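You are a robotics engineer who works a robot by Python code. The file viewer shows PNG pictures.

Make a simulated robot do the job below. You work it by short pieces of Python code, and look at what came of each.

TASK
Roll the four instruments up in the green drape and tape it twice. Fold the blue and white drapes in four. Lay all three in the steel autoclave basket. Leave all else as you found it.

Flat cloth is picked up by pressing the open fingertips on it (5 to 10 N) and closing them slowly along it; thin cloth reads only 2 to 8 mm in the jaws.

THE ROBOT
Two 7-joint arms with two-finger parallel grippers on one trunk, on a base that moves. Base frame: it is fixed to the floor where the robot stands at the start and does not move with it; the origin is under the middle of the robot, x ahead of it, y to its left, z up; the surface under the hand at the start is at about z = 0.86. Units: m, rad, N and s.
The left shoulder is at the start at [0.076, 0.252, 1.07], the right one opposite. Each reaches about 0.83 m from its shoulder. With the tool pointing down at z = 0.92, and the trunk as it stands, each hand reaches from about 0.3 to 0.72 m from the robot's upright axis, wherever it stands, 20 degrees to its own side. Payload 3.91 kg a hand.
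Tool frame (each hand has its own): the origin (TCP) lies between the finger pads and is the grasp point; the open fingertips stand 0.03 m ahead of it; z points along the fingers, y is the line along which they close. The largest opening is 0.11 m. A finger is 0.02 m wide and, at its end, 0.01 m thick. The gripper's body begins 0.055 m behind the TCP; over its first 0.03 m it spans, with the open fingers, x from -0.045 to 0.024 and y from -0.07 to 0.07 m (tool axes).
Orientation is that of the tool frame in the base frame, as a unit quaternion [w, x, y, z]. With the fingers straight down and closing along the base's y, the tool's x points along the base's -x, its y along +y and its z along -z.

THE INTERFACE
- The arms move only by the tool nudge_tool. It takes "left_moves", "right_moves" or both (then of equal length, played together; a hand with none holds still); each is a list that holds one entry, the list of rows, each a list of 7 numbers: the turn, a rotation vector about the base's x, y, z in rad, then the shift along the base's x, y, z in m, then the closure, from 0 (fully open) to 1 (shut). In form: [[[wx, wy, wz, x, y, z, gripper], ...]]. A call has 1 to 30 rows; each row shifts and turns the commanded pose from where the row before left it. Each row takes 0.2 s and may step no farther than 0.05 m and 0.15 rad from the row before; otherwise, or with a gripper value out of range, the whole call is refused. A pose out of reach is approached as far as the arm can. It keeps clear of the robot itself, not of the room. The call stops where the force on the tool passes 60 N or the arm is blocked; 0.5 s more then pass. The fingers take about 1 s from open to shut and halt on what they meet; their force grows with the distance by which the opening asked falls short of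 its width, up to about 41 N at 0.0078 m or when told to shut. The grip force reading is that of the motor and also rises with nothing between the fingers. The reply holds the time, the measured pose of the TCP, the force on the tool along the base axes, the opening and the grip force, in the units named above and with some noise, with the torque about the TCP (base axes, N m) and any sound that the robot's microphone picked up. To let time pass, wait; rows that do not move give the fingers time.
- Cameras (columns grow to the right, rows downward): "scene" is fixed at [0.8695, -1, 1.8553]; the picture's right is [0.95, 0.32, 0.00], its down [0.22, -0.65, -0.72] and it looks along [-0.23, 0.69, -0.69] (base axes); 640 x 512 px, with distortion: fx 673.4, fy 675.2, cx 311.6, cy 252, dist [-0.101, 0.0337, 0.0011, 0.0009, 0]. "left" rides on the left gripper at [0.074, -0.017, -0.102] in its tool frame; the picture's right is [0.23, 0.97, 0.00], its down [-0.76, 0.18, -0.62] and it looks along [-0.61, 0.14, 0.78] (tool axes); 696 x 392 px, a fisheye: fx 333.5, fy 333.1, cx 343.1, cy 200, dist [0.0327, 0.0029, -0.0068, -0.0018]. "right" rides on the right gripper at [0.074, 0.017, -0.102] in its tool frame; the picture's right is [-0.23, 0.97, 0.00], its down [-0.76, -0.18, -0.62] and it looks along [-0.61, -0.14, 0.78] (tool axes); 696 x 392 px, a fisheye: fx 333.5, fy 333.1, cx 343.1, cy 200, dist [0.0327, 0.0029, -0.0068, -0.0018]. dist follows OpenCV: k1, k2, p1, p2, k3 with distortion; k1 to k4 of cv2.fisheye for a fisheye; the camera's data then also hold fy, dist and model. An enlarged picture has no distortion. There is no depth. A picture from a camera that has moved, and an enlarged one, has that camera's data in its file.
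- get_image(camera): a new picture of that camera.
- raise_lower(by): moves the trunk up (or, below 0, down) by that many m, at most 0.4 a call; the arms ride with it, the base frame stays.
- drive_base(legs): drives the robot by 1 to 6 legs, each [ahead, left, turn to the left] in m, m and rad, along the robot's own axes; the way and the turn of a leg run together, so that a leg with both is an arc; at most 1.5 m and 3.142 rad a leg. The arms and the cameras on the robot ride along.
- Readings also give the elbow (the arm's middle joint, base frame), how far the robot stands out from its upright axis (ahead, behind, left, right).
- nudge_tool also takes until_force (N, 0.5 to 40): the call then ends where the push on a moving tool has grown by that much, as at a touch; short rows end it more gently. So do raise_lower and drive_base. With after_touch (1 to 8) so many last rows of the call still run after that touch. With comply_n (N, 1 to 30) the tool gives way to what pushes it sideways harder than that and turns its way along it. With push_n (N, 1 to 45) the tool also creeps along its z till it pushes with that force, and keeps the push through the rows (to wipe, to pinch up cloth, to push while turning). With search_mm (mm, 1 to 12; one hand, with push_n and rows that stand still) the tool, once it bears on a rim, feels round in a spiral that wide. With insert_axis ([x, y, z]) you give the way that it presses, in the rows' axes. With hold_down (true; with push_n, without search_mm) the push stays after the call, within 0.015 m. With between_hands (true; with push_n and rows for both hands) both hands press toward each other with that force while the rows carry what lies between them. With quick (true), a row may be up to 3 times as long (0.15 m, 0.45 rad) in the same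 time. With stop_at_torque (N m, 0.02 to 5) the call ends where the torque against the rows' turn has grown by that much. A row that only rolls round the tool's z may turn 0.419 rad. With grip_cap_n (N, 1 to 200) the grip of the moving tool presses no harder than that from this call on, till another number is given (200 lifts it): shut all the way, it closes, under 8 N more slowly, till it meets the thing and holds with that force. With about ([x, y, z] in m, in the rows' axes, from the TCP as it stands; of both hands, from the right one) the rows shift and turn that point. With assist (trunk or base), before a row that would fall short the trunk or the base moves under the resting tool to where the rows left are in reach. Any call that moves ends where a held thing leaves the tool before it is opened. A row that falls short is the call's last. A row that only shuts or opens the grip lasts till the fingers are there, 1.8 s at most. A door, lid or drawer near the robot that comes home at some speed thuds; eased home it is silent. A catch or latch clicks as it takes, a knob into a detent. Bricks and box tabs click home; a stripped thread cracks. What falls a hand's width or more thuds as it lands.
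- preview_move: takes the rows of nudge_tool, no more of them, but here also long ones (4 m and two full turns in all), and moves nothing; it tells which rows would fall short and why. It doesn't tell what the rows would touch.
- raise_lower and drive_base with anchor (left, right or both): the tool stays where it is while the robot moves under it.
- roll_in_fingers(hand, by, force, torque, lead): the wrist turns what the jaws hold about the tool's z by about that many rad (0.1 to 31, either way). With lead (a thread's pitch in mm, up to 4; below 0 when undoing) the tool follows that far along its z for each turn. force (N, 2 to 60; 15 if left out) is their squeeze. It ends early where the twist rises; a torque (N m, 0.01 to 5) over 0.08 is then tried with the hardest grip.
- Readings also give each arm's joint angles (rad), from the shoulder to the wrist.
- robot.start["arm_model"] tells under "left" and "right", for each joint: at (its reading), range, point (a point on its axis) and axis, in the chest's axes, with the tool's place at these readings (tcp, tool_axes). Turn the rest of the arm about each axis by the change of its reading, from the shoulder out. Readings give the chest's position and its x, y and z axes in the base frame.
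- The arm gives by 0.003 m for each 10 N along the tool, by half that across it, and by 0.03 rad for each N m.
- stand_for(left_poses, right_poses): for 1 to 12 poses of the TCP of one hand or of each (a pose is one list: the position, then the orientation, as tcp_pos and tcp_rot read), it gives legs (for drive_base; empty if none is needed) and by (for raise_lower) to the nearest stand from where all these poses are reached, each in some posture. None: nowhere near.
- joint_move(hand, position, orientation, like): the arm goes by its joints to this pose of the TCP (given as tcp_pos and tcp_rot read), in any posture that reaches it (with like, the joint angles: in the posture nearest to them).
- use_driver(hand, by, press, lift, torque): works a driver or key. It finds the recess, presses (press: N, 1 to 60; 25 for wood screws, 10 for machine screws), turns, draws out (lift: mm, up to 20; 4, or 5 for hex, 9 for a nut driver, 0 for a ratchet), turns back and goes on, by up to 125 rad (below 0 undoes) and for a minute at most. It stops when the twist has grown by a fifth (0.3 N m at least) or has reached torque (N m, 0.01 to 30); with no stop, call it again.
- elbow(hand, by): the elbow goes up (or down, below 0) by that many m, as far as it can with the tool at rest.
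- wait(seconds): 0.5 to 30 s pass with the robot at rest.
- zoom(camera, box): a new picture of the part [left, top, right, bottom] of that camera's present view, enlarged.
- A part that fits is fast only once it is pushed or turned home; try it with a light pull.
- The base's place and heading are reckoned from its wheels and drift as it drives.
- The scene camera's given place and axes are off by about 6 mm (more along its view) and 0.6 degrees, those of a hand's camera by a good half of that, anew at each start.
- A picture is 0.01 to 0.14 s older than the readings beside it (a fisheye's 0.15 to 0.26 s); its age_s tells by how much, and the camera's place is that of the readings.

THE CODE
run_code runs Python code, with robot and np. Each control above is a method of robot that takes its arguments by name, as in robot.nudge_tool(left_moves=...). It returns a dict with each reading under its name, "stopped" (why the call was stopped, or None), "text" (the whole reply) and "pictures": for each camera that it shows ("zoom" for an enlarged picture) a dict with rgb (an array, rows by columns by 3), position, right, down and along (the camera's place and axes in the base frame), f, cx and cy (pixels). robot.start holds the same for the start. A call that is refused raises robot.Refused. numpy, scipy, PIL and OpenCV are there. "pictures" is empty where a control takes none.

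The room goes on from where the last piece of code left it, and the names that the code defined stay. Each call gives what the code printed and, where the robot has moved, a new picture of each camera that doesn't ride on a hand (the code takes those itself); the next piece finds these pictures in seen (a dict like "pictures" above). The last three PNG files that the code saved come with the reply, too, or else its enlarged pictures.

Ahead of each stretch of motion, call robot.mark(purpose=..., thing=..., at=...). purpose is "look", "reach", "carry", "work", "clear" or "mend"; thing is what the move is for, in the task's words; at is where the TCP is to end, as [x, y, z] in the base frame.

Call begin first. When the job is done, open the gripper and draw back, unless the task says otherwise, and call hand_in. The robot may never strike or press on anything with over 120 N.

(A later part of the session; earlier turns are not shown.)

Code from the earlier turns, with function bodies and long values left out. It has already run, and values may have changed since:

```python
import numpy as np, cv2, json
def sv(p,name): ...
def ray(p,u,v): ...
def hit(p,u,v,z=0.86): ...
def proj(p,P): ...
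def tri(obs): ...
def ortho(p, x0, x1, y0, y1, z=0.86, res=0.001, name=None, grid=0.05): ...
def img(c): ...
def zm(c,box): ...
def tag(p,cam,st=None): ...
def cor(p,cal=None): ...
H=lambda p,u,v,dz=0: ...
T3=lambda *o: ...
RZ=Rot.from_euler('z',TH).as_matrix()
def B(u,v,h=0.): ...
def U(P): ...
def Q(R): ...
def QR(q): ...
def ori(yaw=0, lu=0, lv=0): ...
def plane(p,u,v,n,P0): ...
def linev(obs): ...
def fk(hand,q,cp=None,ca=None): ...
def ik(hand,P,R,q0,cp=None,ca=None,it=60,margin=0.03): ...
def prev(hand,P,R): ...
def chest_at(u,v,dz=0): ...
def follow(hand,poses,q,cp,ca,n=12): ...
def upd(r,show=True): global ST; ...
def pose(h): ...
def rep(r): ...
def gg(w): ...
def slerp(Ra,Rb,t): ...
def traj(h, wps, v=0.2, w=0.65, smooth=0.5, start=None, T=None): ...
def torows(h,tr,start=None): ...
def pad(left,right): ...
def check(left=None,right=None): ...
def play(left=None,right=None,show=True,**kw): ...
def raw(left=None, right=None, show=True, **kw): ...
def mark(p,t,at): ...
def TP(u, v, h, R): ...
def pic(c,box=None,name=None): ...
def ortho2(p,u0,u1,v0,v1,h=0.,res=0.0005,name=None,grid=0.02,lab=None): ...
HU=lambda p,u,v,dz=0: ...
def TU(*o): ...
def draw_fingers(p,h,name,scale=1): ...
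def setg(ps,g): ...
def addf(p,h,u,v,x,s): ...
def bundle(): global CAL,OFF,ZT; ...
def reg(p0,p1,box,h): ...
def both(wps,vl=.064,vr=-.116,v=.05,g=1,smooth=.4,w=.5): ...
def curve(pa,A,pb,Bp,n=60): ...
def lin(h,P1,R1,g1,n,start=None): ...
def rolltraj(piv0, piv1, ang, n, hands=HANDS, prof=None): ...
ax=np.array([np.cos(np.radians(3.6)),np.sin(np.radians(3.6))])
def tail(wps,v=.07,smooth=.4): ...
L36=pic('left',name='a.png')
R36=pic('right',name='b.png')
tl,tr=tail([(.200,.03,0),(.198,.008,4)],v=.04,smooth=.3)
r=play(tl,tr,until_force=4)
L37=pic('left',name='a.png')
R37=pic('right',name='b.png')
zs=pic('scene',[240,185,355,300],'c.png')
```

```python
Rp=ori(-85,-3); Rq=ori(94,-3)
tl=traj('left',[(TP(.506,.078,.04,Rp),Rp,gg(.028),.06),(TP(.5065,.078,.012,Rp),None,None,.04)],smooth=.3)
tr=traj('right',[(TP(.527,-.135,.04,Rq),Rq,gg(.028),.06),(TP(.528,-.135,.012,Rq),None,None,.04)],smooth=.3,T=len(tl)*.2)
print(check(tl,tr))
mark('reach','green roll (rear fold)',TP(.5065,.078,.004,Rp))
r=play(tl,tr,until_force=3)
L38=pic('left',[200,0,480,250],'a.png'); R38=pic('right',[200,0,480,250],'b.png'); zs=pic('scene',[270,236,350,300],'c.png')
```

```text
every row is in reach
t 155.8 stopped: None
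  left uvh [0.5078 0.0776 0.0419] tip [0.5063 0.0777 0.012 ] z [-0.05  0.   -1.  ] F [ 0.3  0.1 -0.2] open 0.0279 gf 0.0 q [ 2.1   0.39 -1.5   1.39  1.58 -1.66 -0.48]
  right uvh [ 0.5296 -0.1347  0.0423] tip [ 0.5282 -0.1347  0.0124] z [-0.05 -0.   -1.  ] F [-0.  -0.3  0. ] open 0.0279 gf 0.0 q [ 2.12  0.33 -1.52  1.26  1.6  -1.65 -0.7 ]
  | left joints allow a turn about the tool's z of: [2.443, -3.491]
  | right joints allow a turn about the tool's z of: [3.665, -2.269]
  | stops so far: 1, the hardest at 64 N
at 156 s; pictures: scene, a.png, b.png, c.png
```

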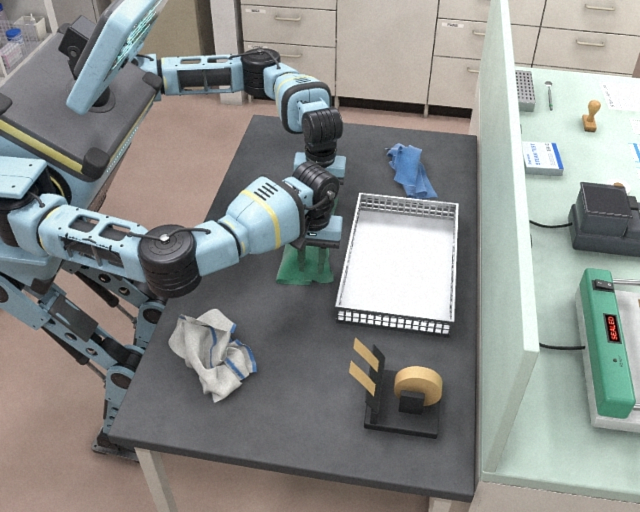

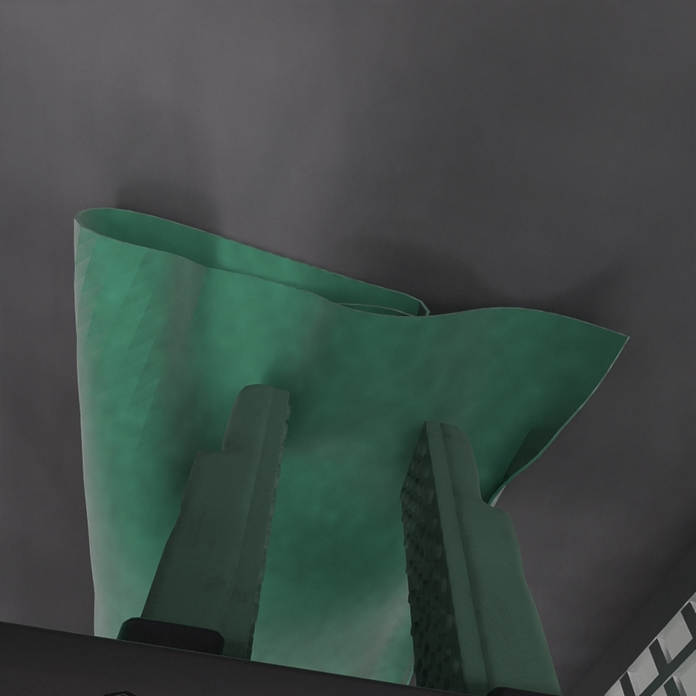

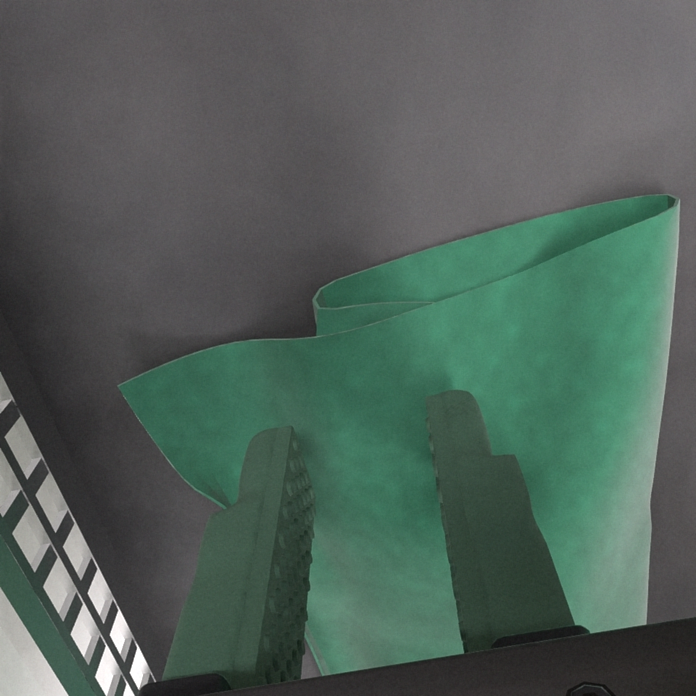

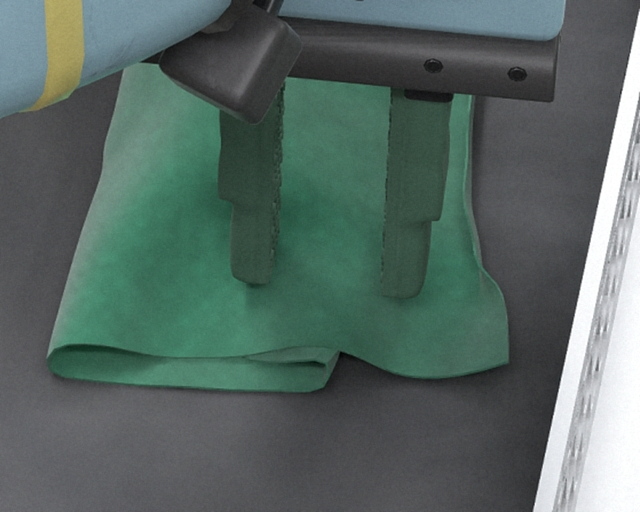

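```python
print('L fold',HU(L38,428,312,.005),'R fold',HU(R38,314,302,.005))
print('L front',HU(L38,74,222,.006),'R front',HU(R38,680,205,.006))
```

```text
L fold [0.5125 0.1079 0.005 ] R fold [ 0.5339 -0.1663  0.005 ]
L front [0.4434 0.102  0.006 ] R front [ 0.4624 -0.1716  0.006 ]
at 156 s; pictures: none, as the robot has not moved
```

```python
g0=gg(.028)
rows=[[0,0,0,0,0,-.002,g0]]*2+[[0,0,0,0,0,0,g0]]*4+[[0,0,0,-.002,0,0,gg(w)] for w in(.024,.020,.016)]+[[0,0,0,-.003,0,0,1],[0,0,0,-.001,0,0,1],[0,0,0,0,0,0,1],[0,0,0,0,0,0,1]]
mark('work','green roll (pinch its rear fold)',TP(.496,.078,.004,Rp))
r=raw(left=rows,right=rows,push_n=6)
L39=pic('left',[200,0,480,250],'a.png'); R39=pic('right',[200,0,480,250],'b.png'); zs=pic('scene',[270,236,350,300],'c.png')
```

```text
t 158.7 stopped: None
  left uvh [0.4981 0.0772 0.0338] tip [0.4967 0.0772 0.0039] z [-0.05 -0.   -1.  ] F [ 0.9 -1.2  6.8] open 0.0068 gf 9.1 q [ 2.08  0.41 -1.49  1.44  1.57 -1.65 -0.44]
  right uvh [ 0.5191 -0.1348  0.031 ] tip [ 0.5178 -0.1348  0.0011] z [-0.04  0.   -1.  ] F [1.5 0.3 4.7] open 0.0075 gf 6.8 q [ 2.1   0.36 -1.52  1.33  1.58 -1.63 -0.67]
  | left joints allow a turn about the tool's z of: [2.443, -3.316]
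  | right joints allow a turn about the tool's z of: [3.665, -2.269]
  | stops so far: 1, the hardest at 64 N
at 159 s; pictures: scene, a.png, b.png, c.png
```

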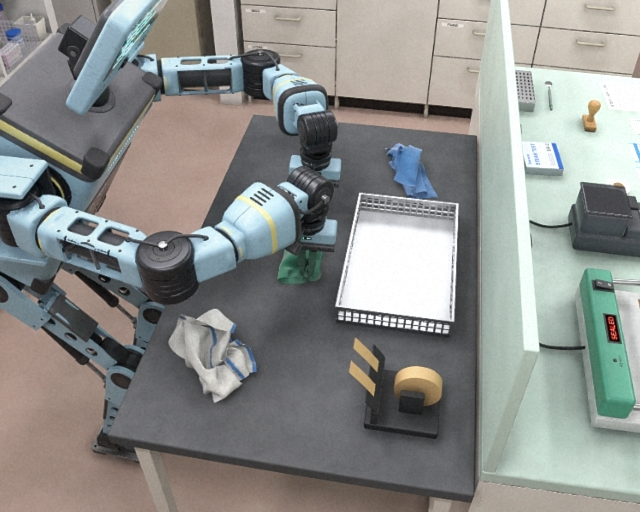

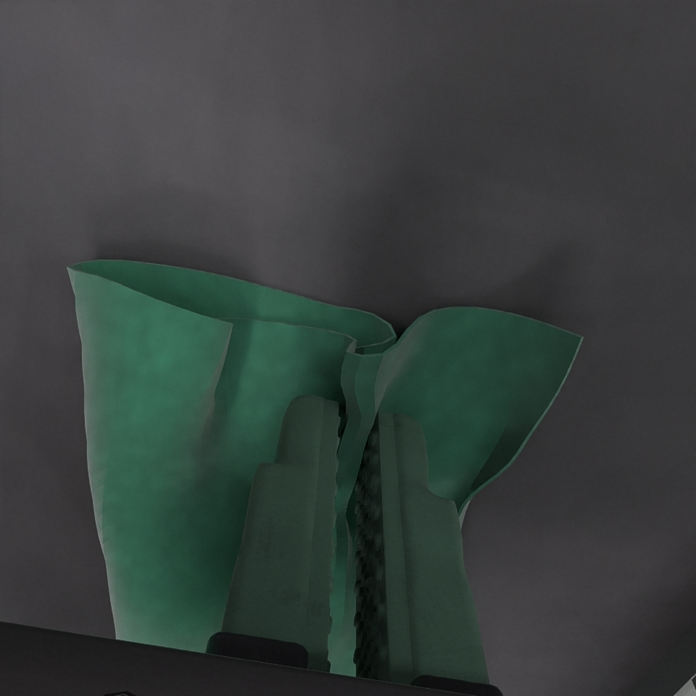

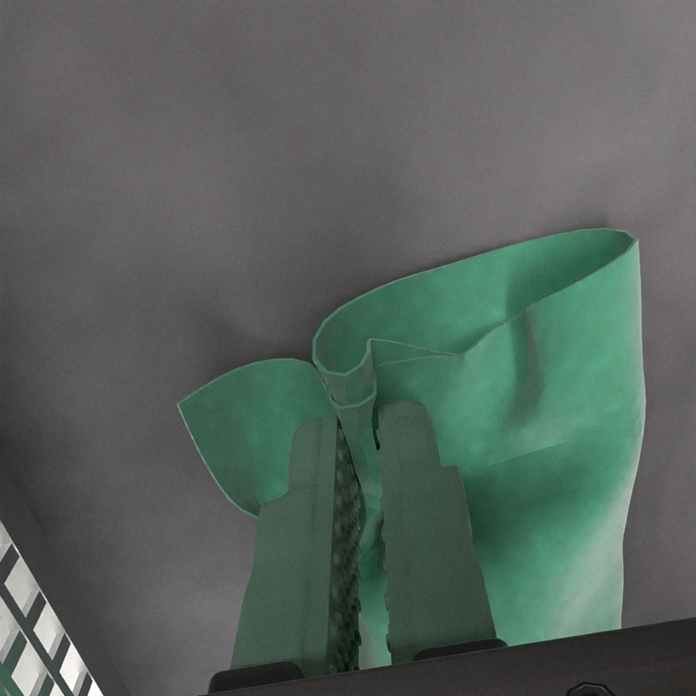

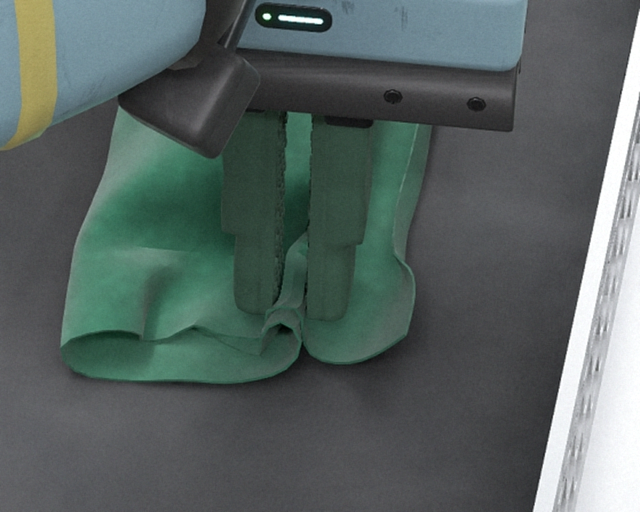

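```python
ax=np.array([np.cos(np.radians(5)),np.sin(np.radians(5))])
def flip(wps,v=.04,smooth=.4,w=.5):
    out=[]
    for h,p0,yw in(('left',np.array([.4967,.0772]),-85),('right',np.array([.5178,-.1348]),94)):
        out.append(traj(h,[(TP(*(p0+ax*s),z,ori(yw,l)),ori(yw,l),1) for s,z,l in wps],v=v,smooth=smooth,w=w))
    return out
tl,tr=flip([(-.002,.018,0),(-.012,.04,5),(-.028,.056,12)])
mark('work','green roll (turn it over)',tl[-1][0])
play(tl,tr)
L40=pic('left',name='a.png'); R40=pic('right',name='b.png'); zs=pic('scene',[240,185,355,300],'c.png')
```

```text
t 161.3 stopped: None
  left uvh [0.462  0.0755 0.0815] tip [0.468  0.0756 0.0521] z [ 0.2   0.   -0.98] F [ 0.1 -0.2 -0.7] open 0.0066 gf 7.6 q [ 2.16  0.52 -1.46  1.8   1.44 -1.63 -0.21]
  right uvh [ 0.4839 -0.1377  0.0821] tip [ 0.49   -0.1378  0.0528] z [ 0.2  -0.   -0.98] F [ 0.1  0.1 -0.8] open 0.007 gf 5.6 q [ 2.18  0.5  -1.49  1.72  1.44 -1.6  -0.43]
  | left joints allow a turn about the tool's z of: [2.793, -3.316]
  | right joints allow a turn about the tool's z of: [3.491, -2.443]
  | stops so far: 1, the hardest at 64 N
at 161 s; pictures: scene, a.png, b.png, c.png
```

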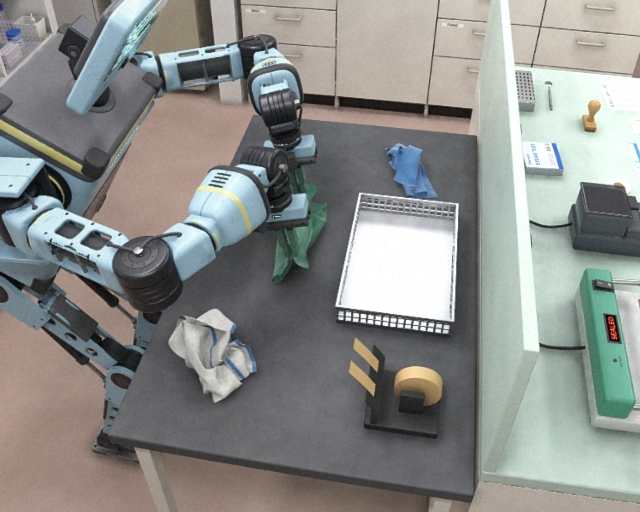

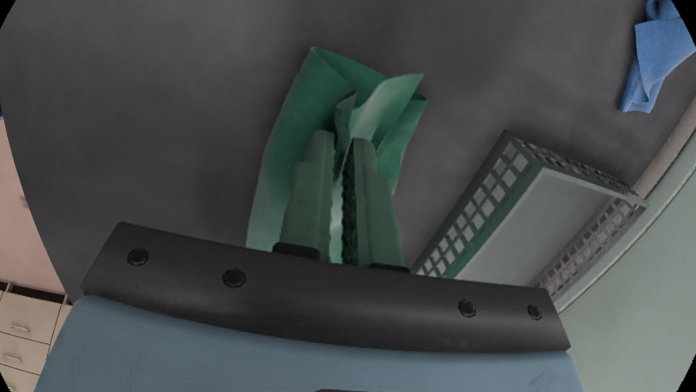

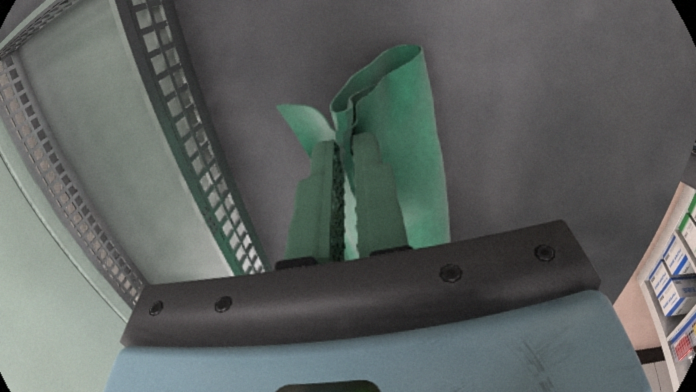

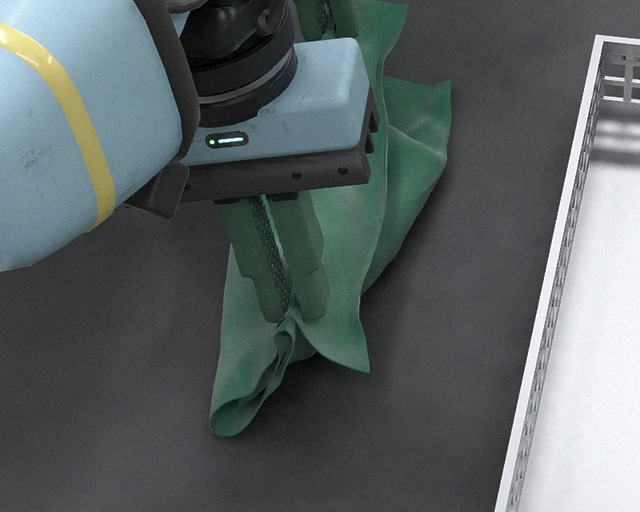

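```python
a=pic('left',[270,30,450,210],'a.png'); b=pic('right',[260,30,460,230],'b.png'); zs2=pic('scene',[280,170,345,260],'c.png')
```

```text
at 161 s; pictures: a.png, b.png, c.png
```

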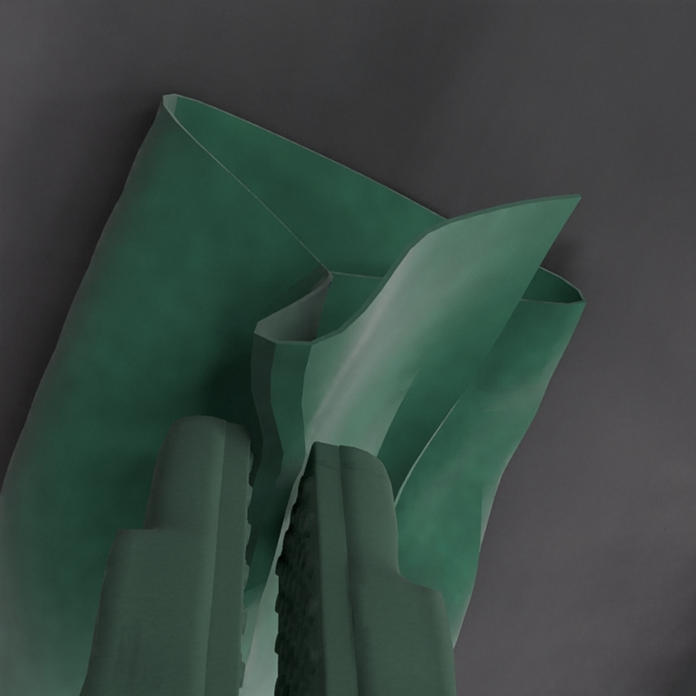

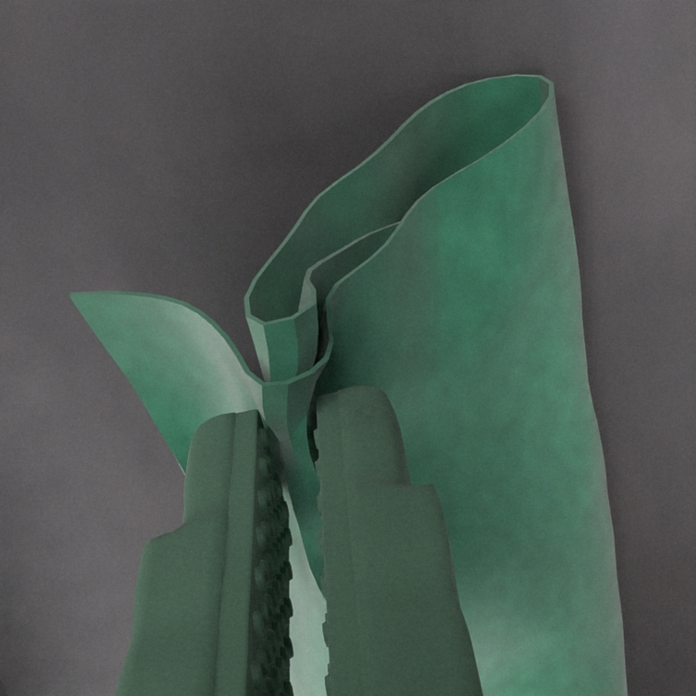

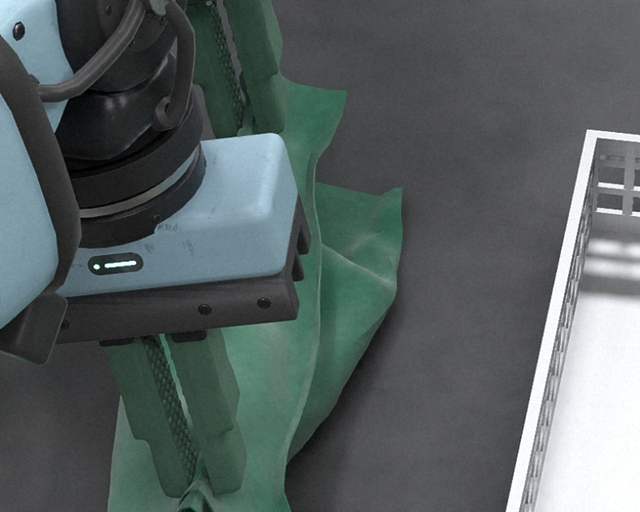

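```python
print('L inner fold',HU(a,584,298,.005),'L front',HU(a,168,97,.005))
tl,_=flip([(-.005,.04,3),(.014,.022,-3),(.020,.012,-3)]); _,tr=flip([(-.012,.04,5),(-.002,.022,0),(.0,.012,-3)])
mark('mend','green roll (pinch its left end anew)',tl[-1][0])
r=play(tl,tr)
L41=pic('left',[200,0,480,250],'a.png'); R41=pic('right',[200,0,480,250],'b.png'); zs=pic('scene',[240,185,355,300],'c.png')
```

```text
L inner fold [0.5262 0.0959 0.005 ] L front [0.4515 0.1073 0.005 ]
t 163.8 stopped: None
  left uvh [0.518  0.0789 0.042 ] tip [0.5168 0.0789 0.0121] z [-0.04 -0.   -1.  ] F [ 0.3 -0.5 -0.5] open 0.0066 gf 8.5 q [ 2.1   0.37 -1.49  1.34  1.57 -1.66 -0.52]
  right uvh [ 0.5187 -0.1341  0.0413] tip [ 0.5172 -0.1341  0.0114] z [-0.05 -0.   -1.  ] F [-0.1 -0.3  0.1] open 0.007 gf 5.4 q [ 2.12  0.35 -1.52  1.32  1.6  -1.65 -0.67]
  | left joints allow a turn about the tool's z of: [2.443, -3.491]
  | right joints allow a turn about the tool's z of: [3.665, -2.269]
  | stops so far: 1, the hardest at 64 N
at 164 s; pictures: scene, a.png, b.png, c.png
```

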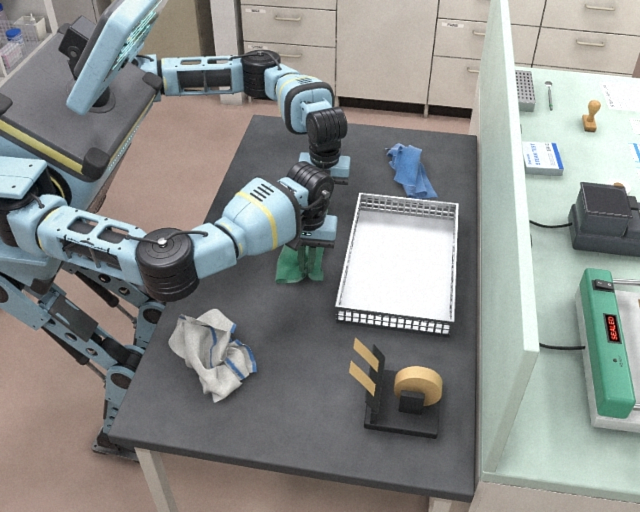

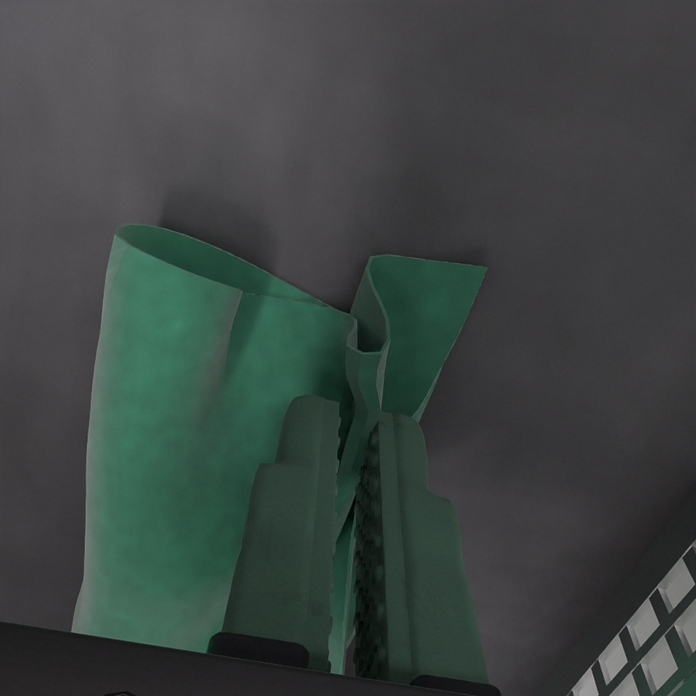

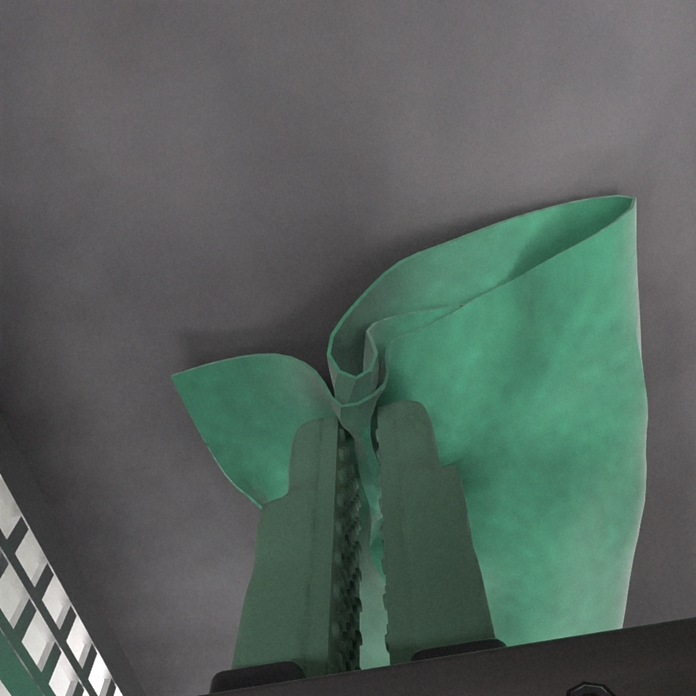

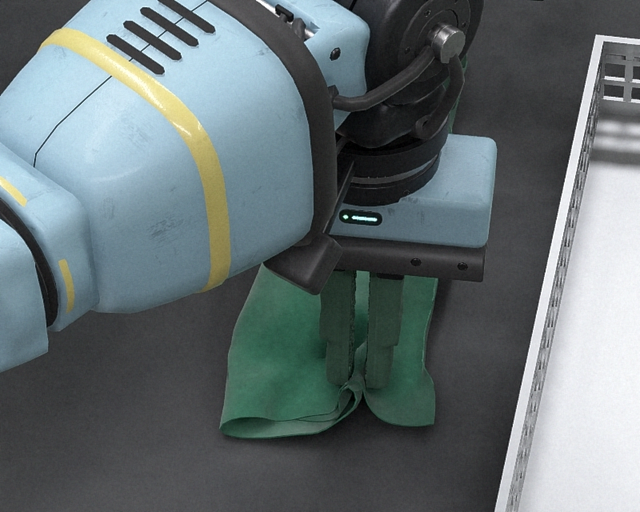

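```python
tl=lin('left',TP(.5155,.073,.014,Rp),Rp,gg(.041),4)
r=play(tl,None)
L42=pic('left',[200,0,480,250],'a.png'); 
print('front',HU(L41,113,235,.006))
```

```text
t 164.9 stopped: None
  left uvh [0.5173 0.0729 0.0439] tip [0.5155 0.0729 0.014 ] z [-0.06  0.   -1.  ] F [ 0.4  0.  -0.5] open 0.0407 gf 0.0 q [ 2.1   0.35 -1.48  1.32  1.58 -1.68 -0.51]
  right uvh [ 0.5188 -0.1342  0.0414] tip [ 0.5173 -0.1342  0.0115] z [-0.05 -0.   -1.  ] F [-0.  -0.3 -0.1] open 0.007 gf 5.9 q [ 2.12  0.36 -1.52  1.32  1.6  -1.65 -0.67]
  | left joints allow a turn about the tool's z of: [2.443, -3.491]
  | stops so far: 1, the hardest at 64 N
front [0.4617 0.1034 0.006 ]
at 165 s; pictures: scene, a.png
```

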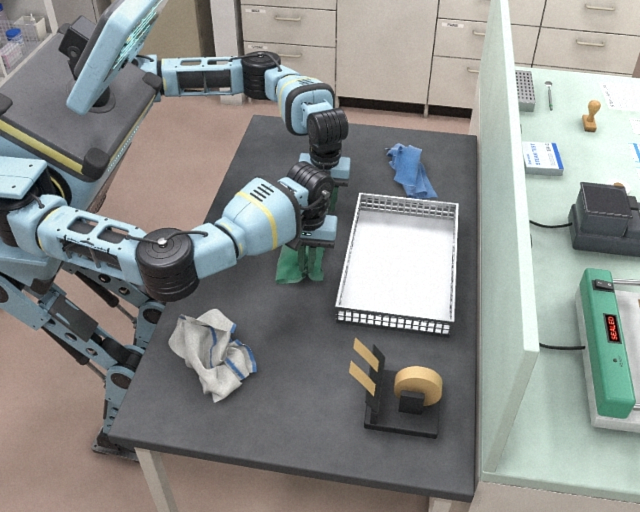

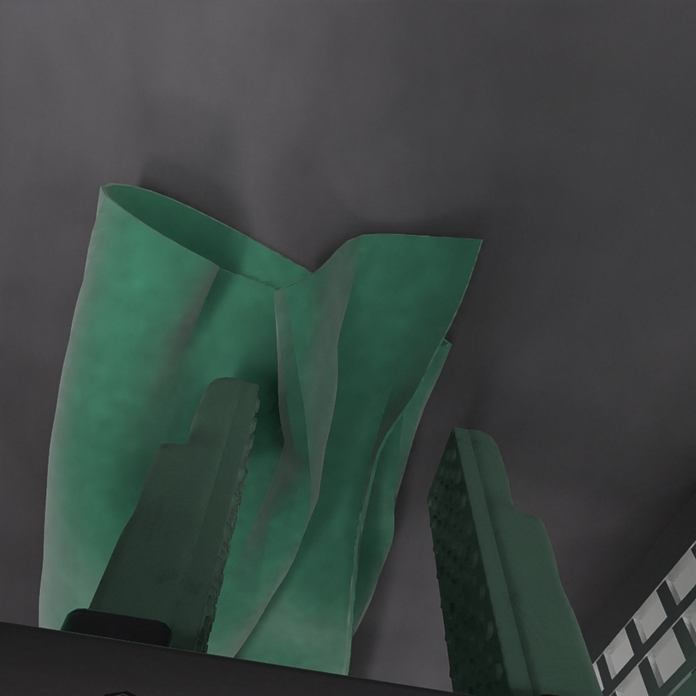

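```python
Rs=ori(-85,-12)
tl=traj('left',[(TP(.512,.073,.04,Rp),None,None,.08),(TP(.462,.070,.04,Rs),Rs,None,.1),(TP(.460,.070,.017,Rs),None,None,.06),(TP(.49,.072,.0145,Rs),None,None,.05),(TP(.522,.075,.0135,Rs),None,None,.05)],smooth=.3)
print(check(tl,None))
mark('mend','green roll (smooth the free end)',tl[-1][0])
r=play(tl[:len(tl)//2],None,show=False); r=play(tl[len(tl)//2:],None,until_force=4)
L43=pic('left',[200,0,480,250],'a.png'); 
```

```text
every row is in reach
t 169.6 stopped: None
  left uvh [0.5282 0.0751 0.0426] tip [0.5218 0.075  0.0133] z [-0.21 -0.   -0.98] F [ 0.5 -0.1 -0.9] open 0.0407 gf 0.0 q [ 2.09  0.26 -1.46  1.08  1.66 -1.78 -0.64]
  right uvh [ 0.5189 -0.1342  0.0413] tip [ 0.5174 -0.1342  0.0114] z [-0.05 -0.   -1.  ] F [ 0.  -0.4 -0.1] open 0.007 gf 5.9 q [ 2.12  0.36 -1.52  1.32  1.6  -1.65 -0.67]
  | left joints allow a turn about the tool's z of: [2.269, -3.665]
  | stops so far: 1, the hardest at 64 N
at 170 s; pictures: scene, a.png
```

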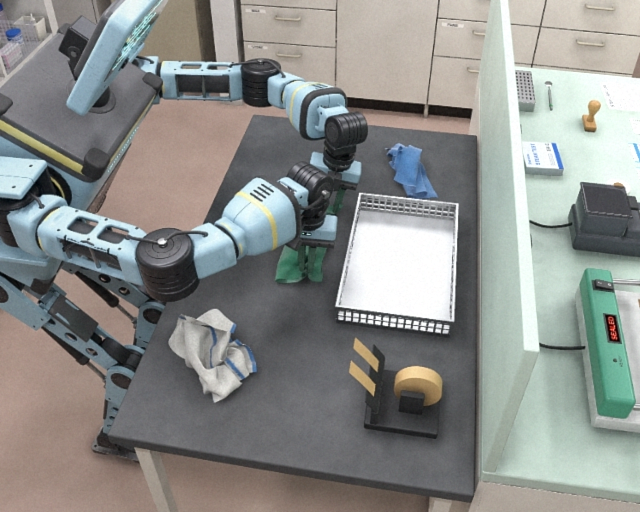

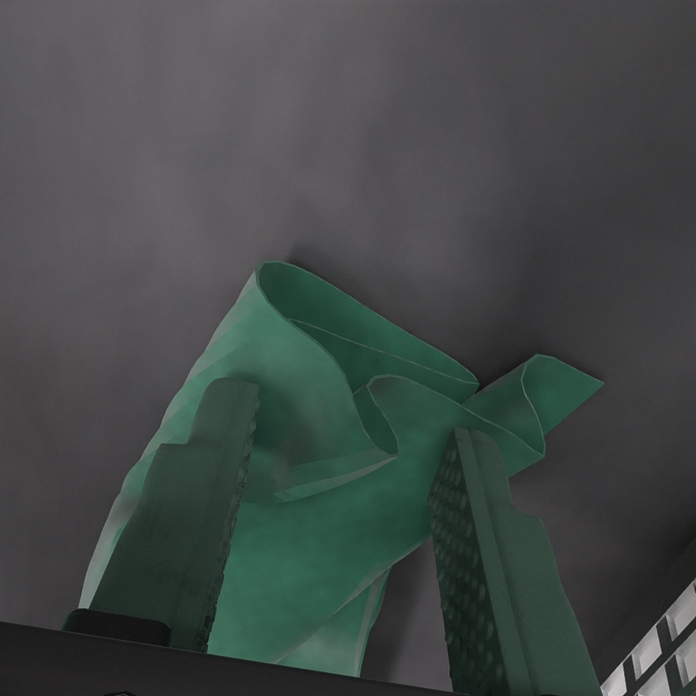

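```python
tl=traj('left',[(TP(.520,.075,.035,Rs),None,None,.06),(TP(.508,.078,.06,Rp),Rp,None,.08)],smooth=.3)
r=play(tl,None)
L44=pic('left',name='b.png'); a=pic('left',[220,0,500,260],'a.png'); zs=pic('scene',[260,180,355,290],'c.png')
```

```text
t 171.1 stopped: None
  left uvh [0.5097 0.0774 0.0911] tip [0.5083 0.0776 0.0612] z [-0.05  0.01 -1.  ] F [ 0.5 -0.1 -0.8] open 0.0407 gf 0.1 q [ 2.18  0.37 -1.46  1.36  1.63 -1.74 -0.48]
  right uvh [ 0.5187 -0.1344  0.0413] tip [ 0.5173 -0.1344  0.0114] z [-0.05 -0.   -1.  ] F [-0.1 -0.5  0. ] open 0.007 gf 5.0 q [ 2.12  0.36 -1.52  1.32  1.6  -1.65 -0.67]
  | left joints allow a turn about the tool's z of: [2.443, -3.491]
  | stops so far: 1, the hardest at 64 N
at 171 s; pictures: scene, b.png, a.png, c.png
```

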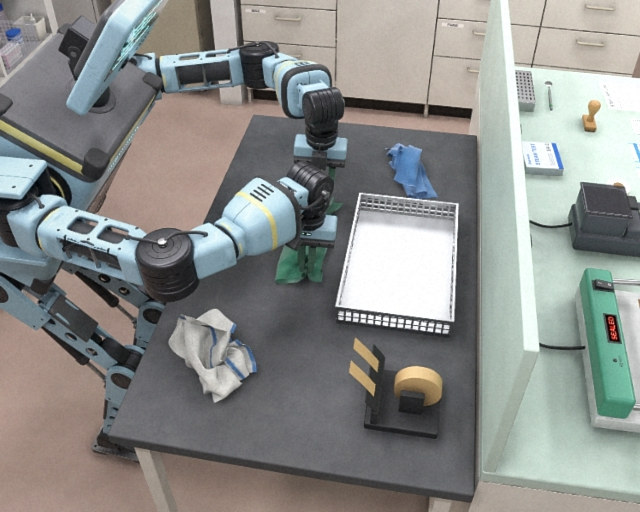

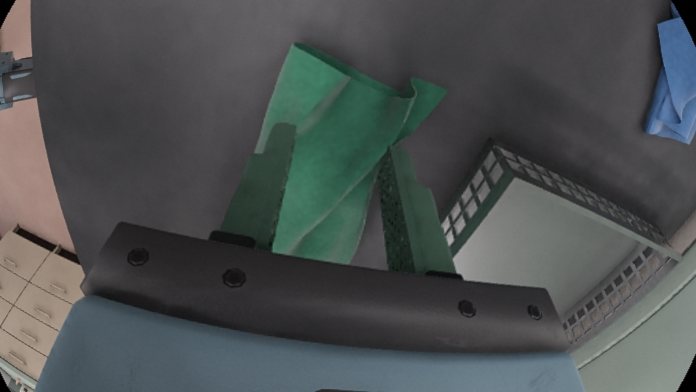

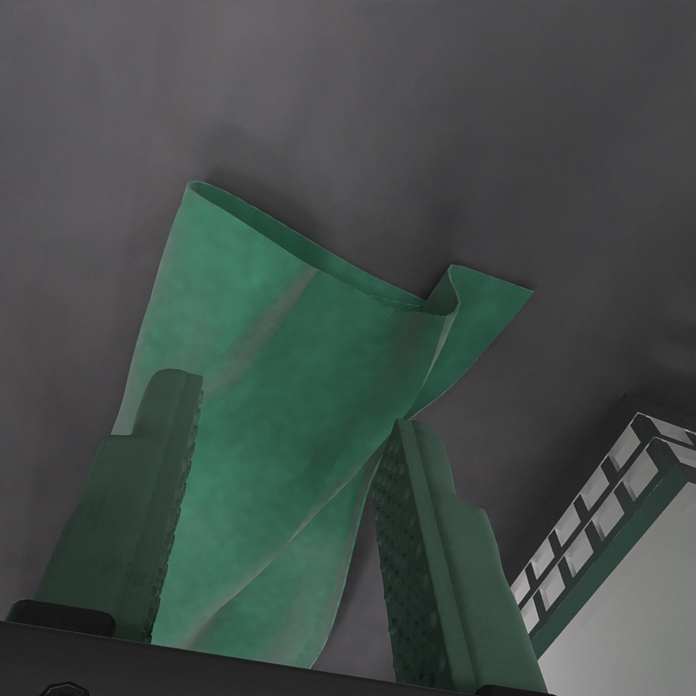

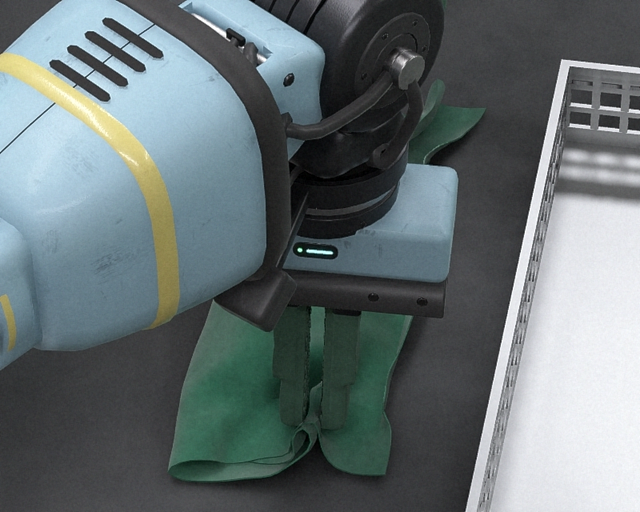

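```python
print('front',HU(a,187,186,.005),HU(a,120,420,.008),'inner fold end',HU(a,424,306,.005),'corner',HU(a,534,291,.003),'rear side',HU(a,350,560,.008),HU(a,320,655,.008))
ortho2(L44,.42,.6,-.06,.14,h=0.006,res=0.0003,name='a.png',grid=.01);
```

```text
front [0.4687 0.1042 0.005 ] [0.4637 0.0349 0.008 ] inner fold end [0.5363 0.096  0.005 ] corner [0.5627 0.1088 0.003 ] rear side [0.5483 0.0079 0.008 ] [ 0.5544 -0.041   0.008 ]
at 171 s; pictures: a.png
```

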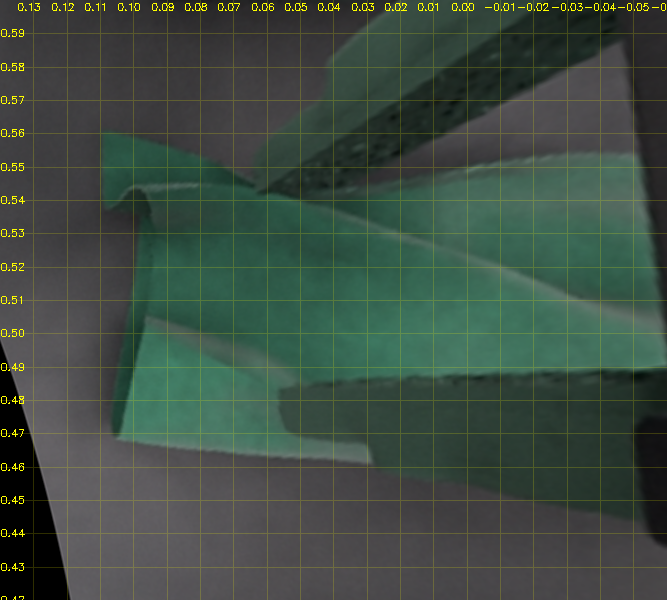

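```python
Rp=ori(-90,-3)
tl=traj('left',[(TP(.5245,.076,.04,Rp),Rp,gg(.042),.06),(TP(.5245,.076,.009,Rp),None,None,.04)],smooth=.3)
mark('mend','green roll (pinch its left end anew)',TP(.508,.076,.003,Rp))
r=play(tl,None,show=False)
g0=gg(.042)
rows=[[0,0,0,0,0,-.001,g0]]*2+[[0,0,0,0,0,0,g0]]*3+[[0,0,0,-.0025,0,0,gg(w)] for w in(.037,.032,.027,.022,.017)]+[[0,0,0,-.003,0,0,1],[0,0,0,-.001,0,0,1],[0,0,0,0,0,0,1],[0,0,0,0,0,0,1]]
r=raw(left=rows,push_n=6)
L45=pic('left',[200,0,480,250],'a.png')
```

```text
t 176.1 stopped: None
  left uvh [0.5093 0.0754 0.0341] tip [0.5079 0.0753 0.0042] z [-0.05 -0.   -1.  ] F [ 2.1 -0.2  7.1] open 0.0031 gf 30.6 q [ 2.08  0.38 -1.47  1.38  1.55 -1.66 -0.57]
  right uvh [ 0.5188 -0.1343  0.0416] tip [ 0.5172 -0.1344  0.0117] z [-0.06 -0.   -1.  ] F [-0.  -0.2  0. ] open 0.007 gf 5.0 q [ 2.12  0.35 -1.52  1.31  1.6  -1.66 -0.67]
  | left joints allow a turn about the tool's z of: [2.269, -3.491]
  | stops so far: 1, the hardest at 64 N
at 176 s; pictures: scene, a.png
```

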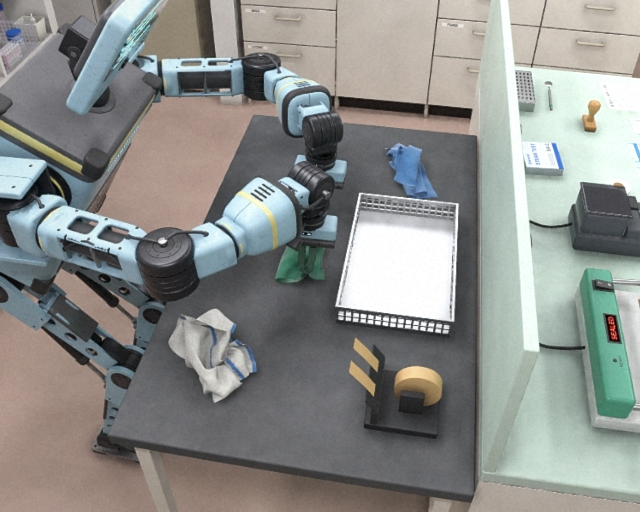

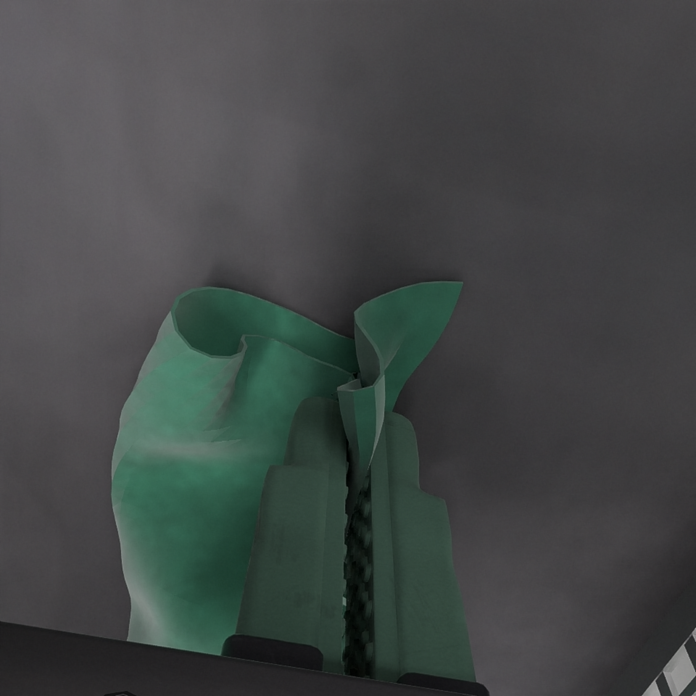

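```python
ax=np.array([np.cos(np.radians(2)),np.sin(np.radians(2))])
def flip(wl,wr,v=.04,smooth=.4,w=.5):
    tl=traj('left',[(TP(u,vv,z,ori(-89,l)),ori(-89,l),1) for u,vv,z,l in wl],v=v,smooth=smooth,w=w)
    tr=traj('right',[(TP(u,vv,z,ori(92,l)),ori(92,l),1) for u,vv,z,l in wr],v=v,smooth=smooth,w=w,T=len(tl)*.2)
    return tl,tr
tl,tr=flip([(.506,.075,.018,0),(.495,.075,.04,6)],[(.515,-.135,.022,0),(.503,-.135,.043,6)])
mark('work','green roll (turn it over)',tl[-1][0])
play(tl,tr)
L46=pic('left',[220,0,500,260],'a.png'); R46=pic('right',[220,0,500,260],'b.png'); zs=pic('scene',[240,185,355,300],'c.png')
```

```text
t 178.0 stopped: None
  left uvh [0.4917 0.0752 0.0656] tip [0.4946 0.0752 0.0358] z [ 0.1 -0.  -1. ] F [ 0.3 -0.7 -1.3] open 0.0031 gf 30.2 q [ 2.12  0.45 -1.45  1.6   1.48 -1.65 -0.43]
  right uvh [ 0.5006 -0.1354  0.0729] tip [ 0.5038 -0.1353  0.0431] z [ 0.11  0.   -0.99] F [-0.   0.4 -0.8] open 0.007 gf 5.6 q [ 2.17  0.44 -1.5   1.56  1.52 -1.61 -0.5 ]
  | left joints allow a turn about the tool's z of: [2.443, -3.491]
  | right joints allow a turn about the tool's z of: [3.491, -2.443]
  | stops so far: 1, the hardest at 64 N
at 178 s; pictures: scene, a.png, b.png, c.png
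```

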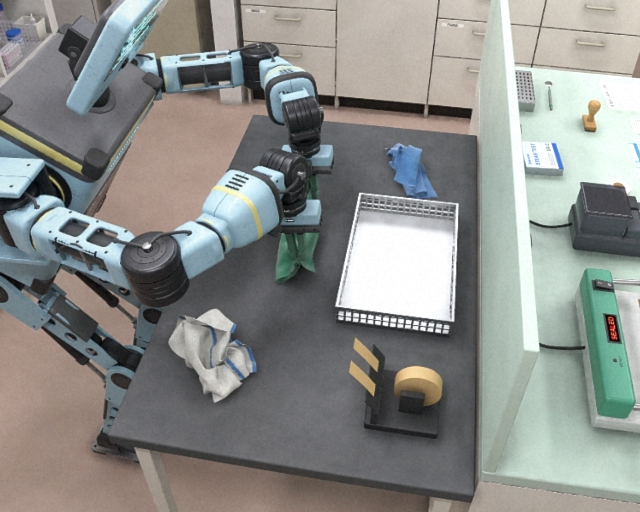

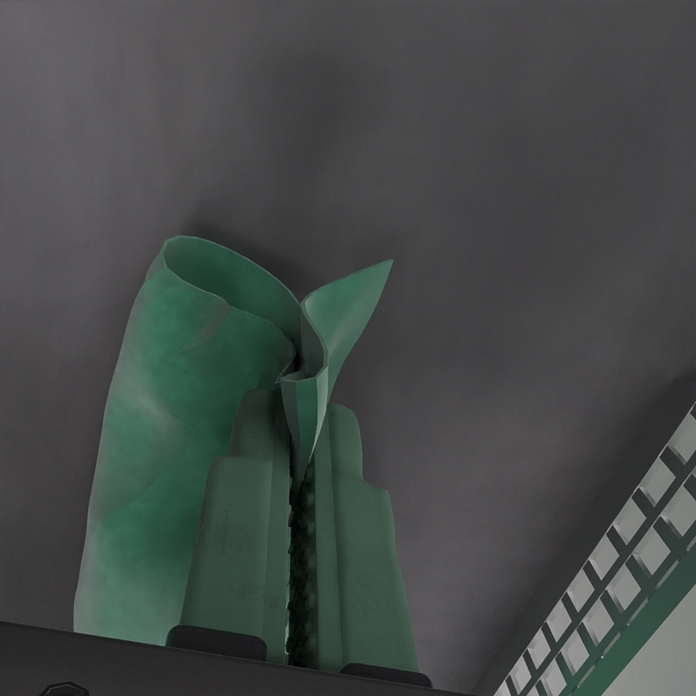

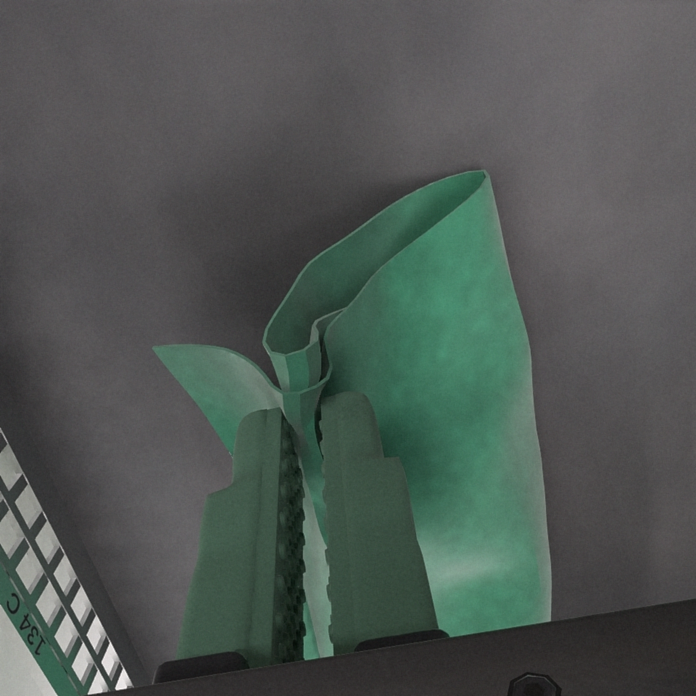

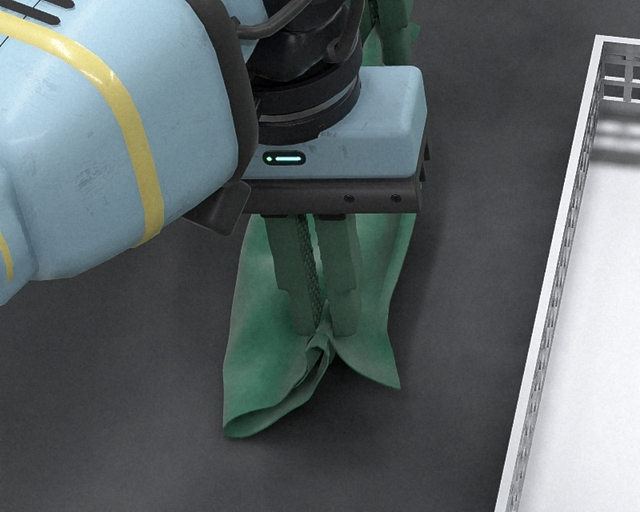

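```python
tl,tr=flip([(.488,.074,.056,12),(.472,.074,.054,22),(.452,.074,.044,32)],[(.49,-.135,.066,12),(.47,-.135,.063,22),(.447,-.135,.052,32)],v=.035)
mark('work','green roll (turn it over)',tl[-1][0])
play(tl,tr)
L47=pic('left',[220,0,500,260],'a.png'); R47=pic('right',[220,0,500,260],'b.png'); zs=pic('scene',[230,185,345,300],'c.png')
```

```text
t 181.2 stopped: None
  left uvh [0.4356 0.0743 0.0698] tip [0.4514 0.0743 0.0444] z [ 0.53  0.   -0.85] F [0. 0. 0.] open 0.0031 gf 30.3 q [ 2.13  0.59 -1.53  2.14  1.04 -1.59 -0.01]
  right uvh [ 0.4308 -0.1346  0.0772] tip [ 0.4466 -0.1347  0.0518] z [ 0.53 -0.   -0.85] F [ 0.1 -0.2  0. ] open 0.0066 gf 4.9 q [ 2.2   0.59 -1.58  2.15  1.09 -1.57 -0.03]
  | left joints allow a turn about the tool's z of: [3.316, -3.316]
  | right joints allow a turn about the tool's z of: [3.316, -3.142]
  | stops so far: 1, the hardest at 64 N
at 182 s; pictures: scene, a.png, b.png, c.png
```

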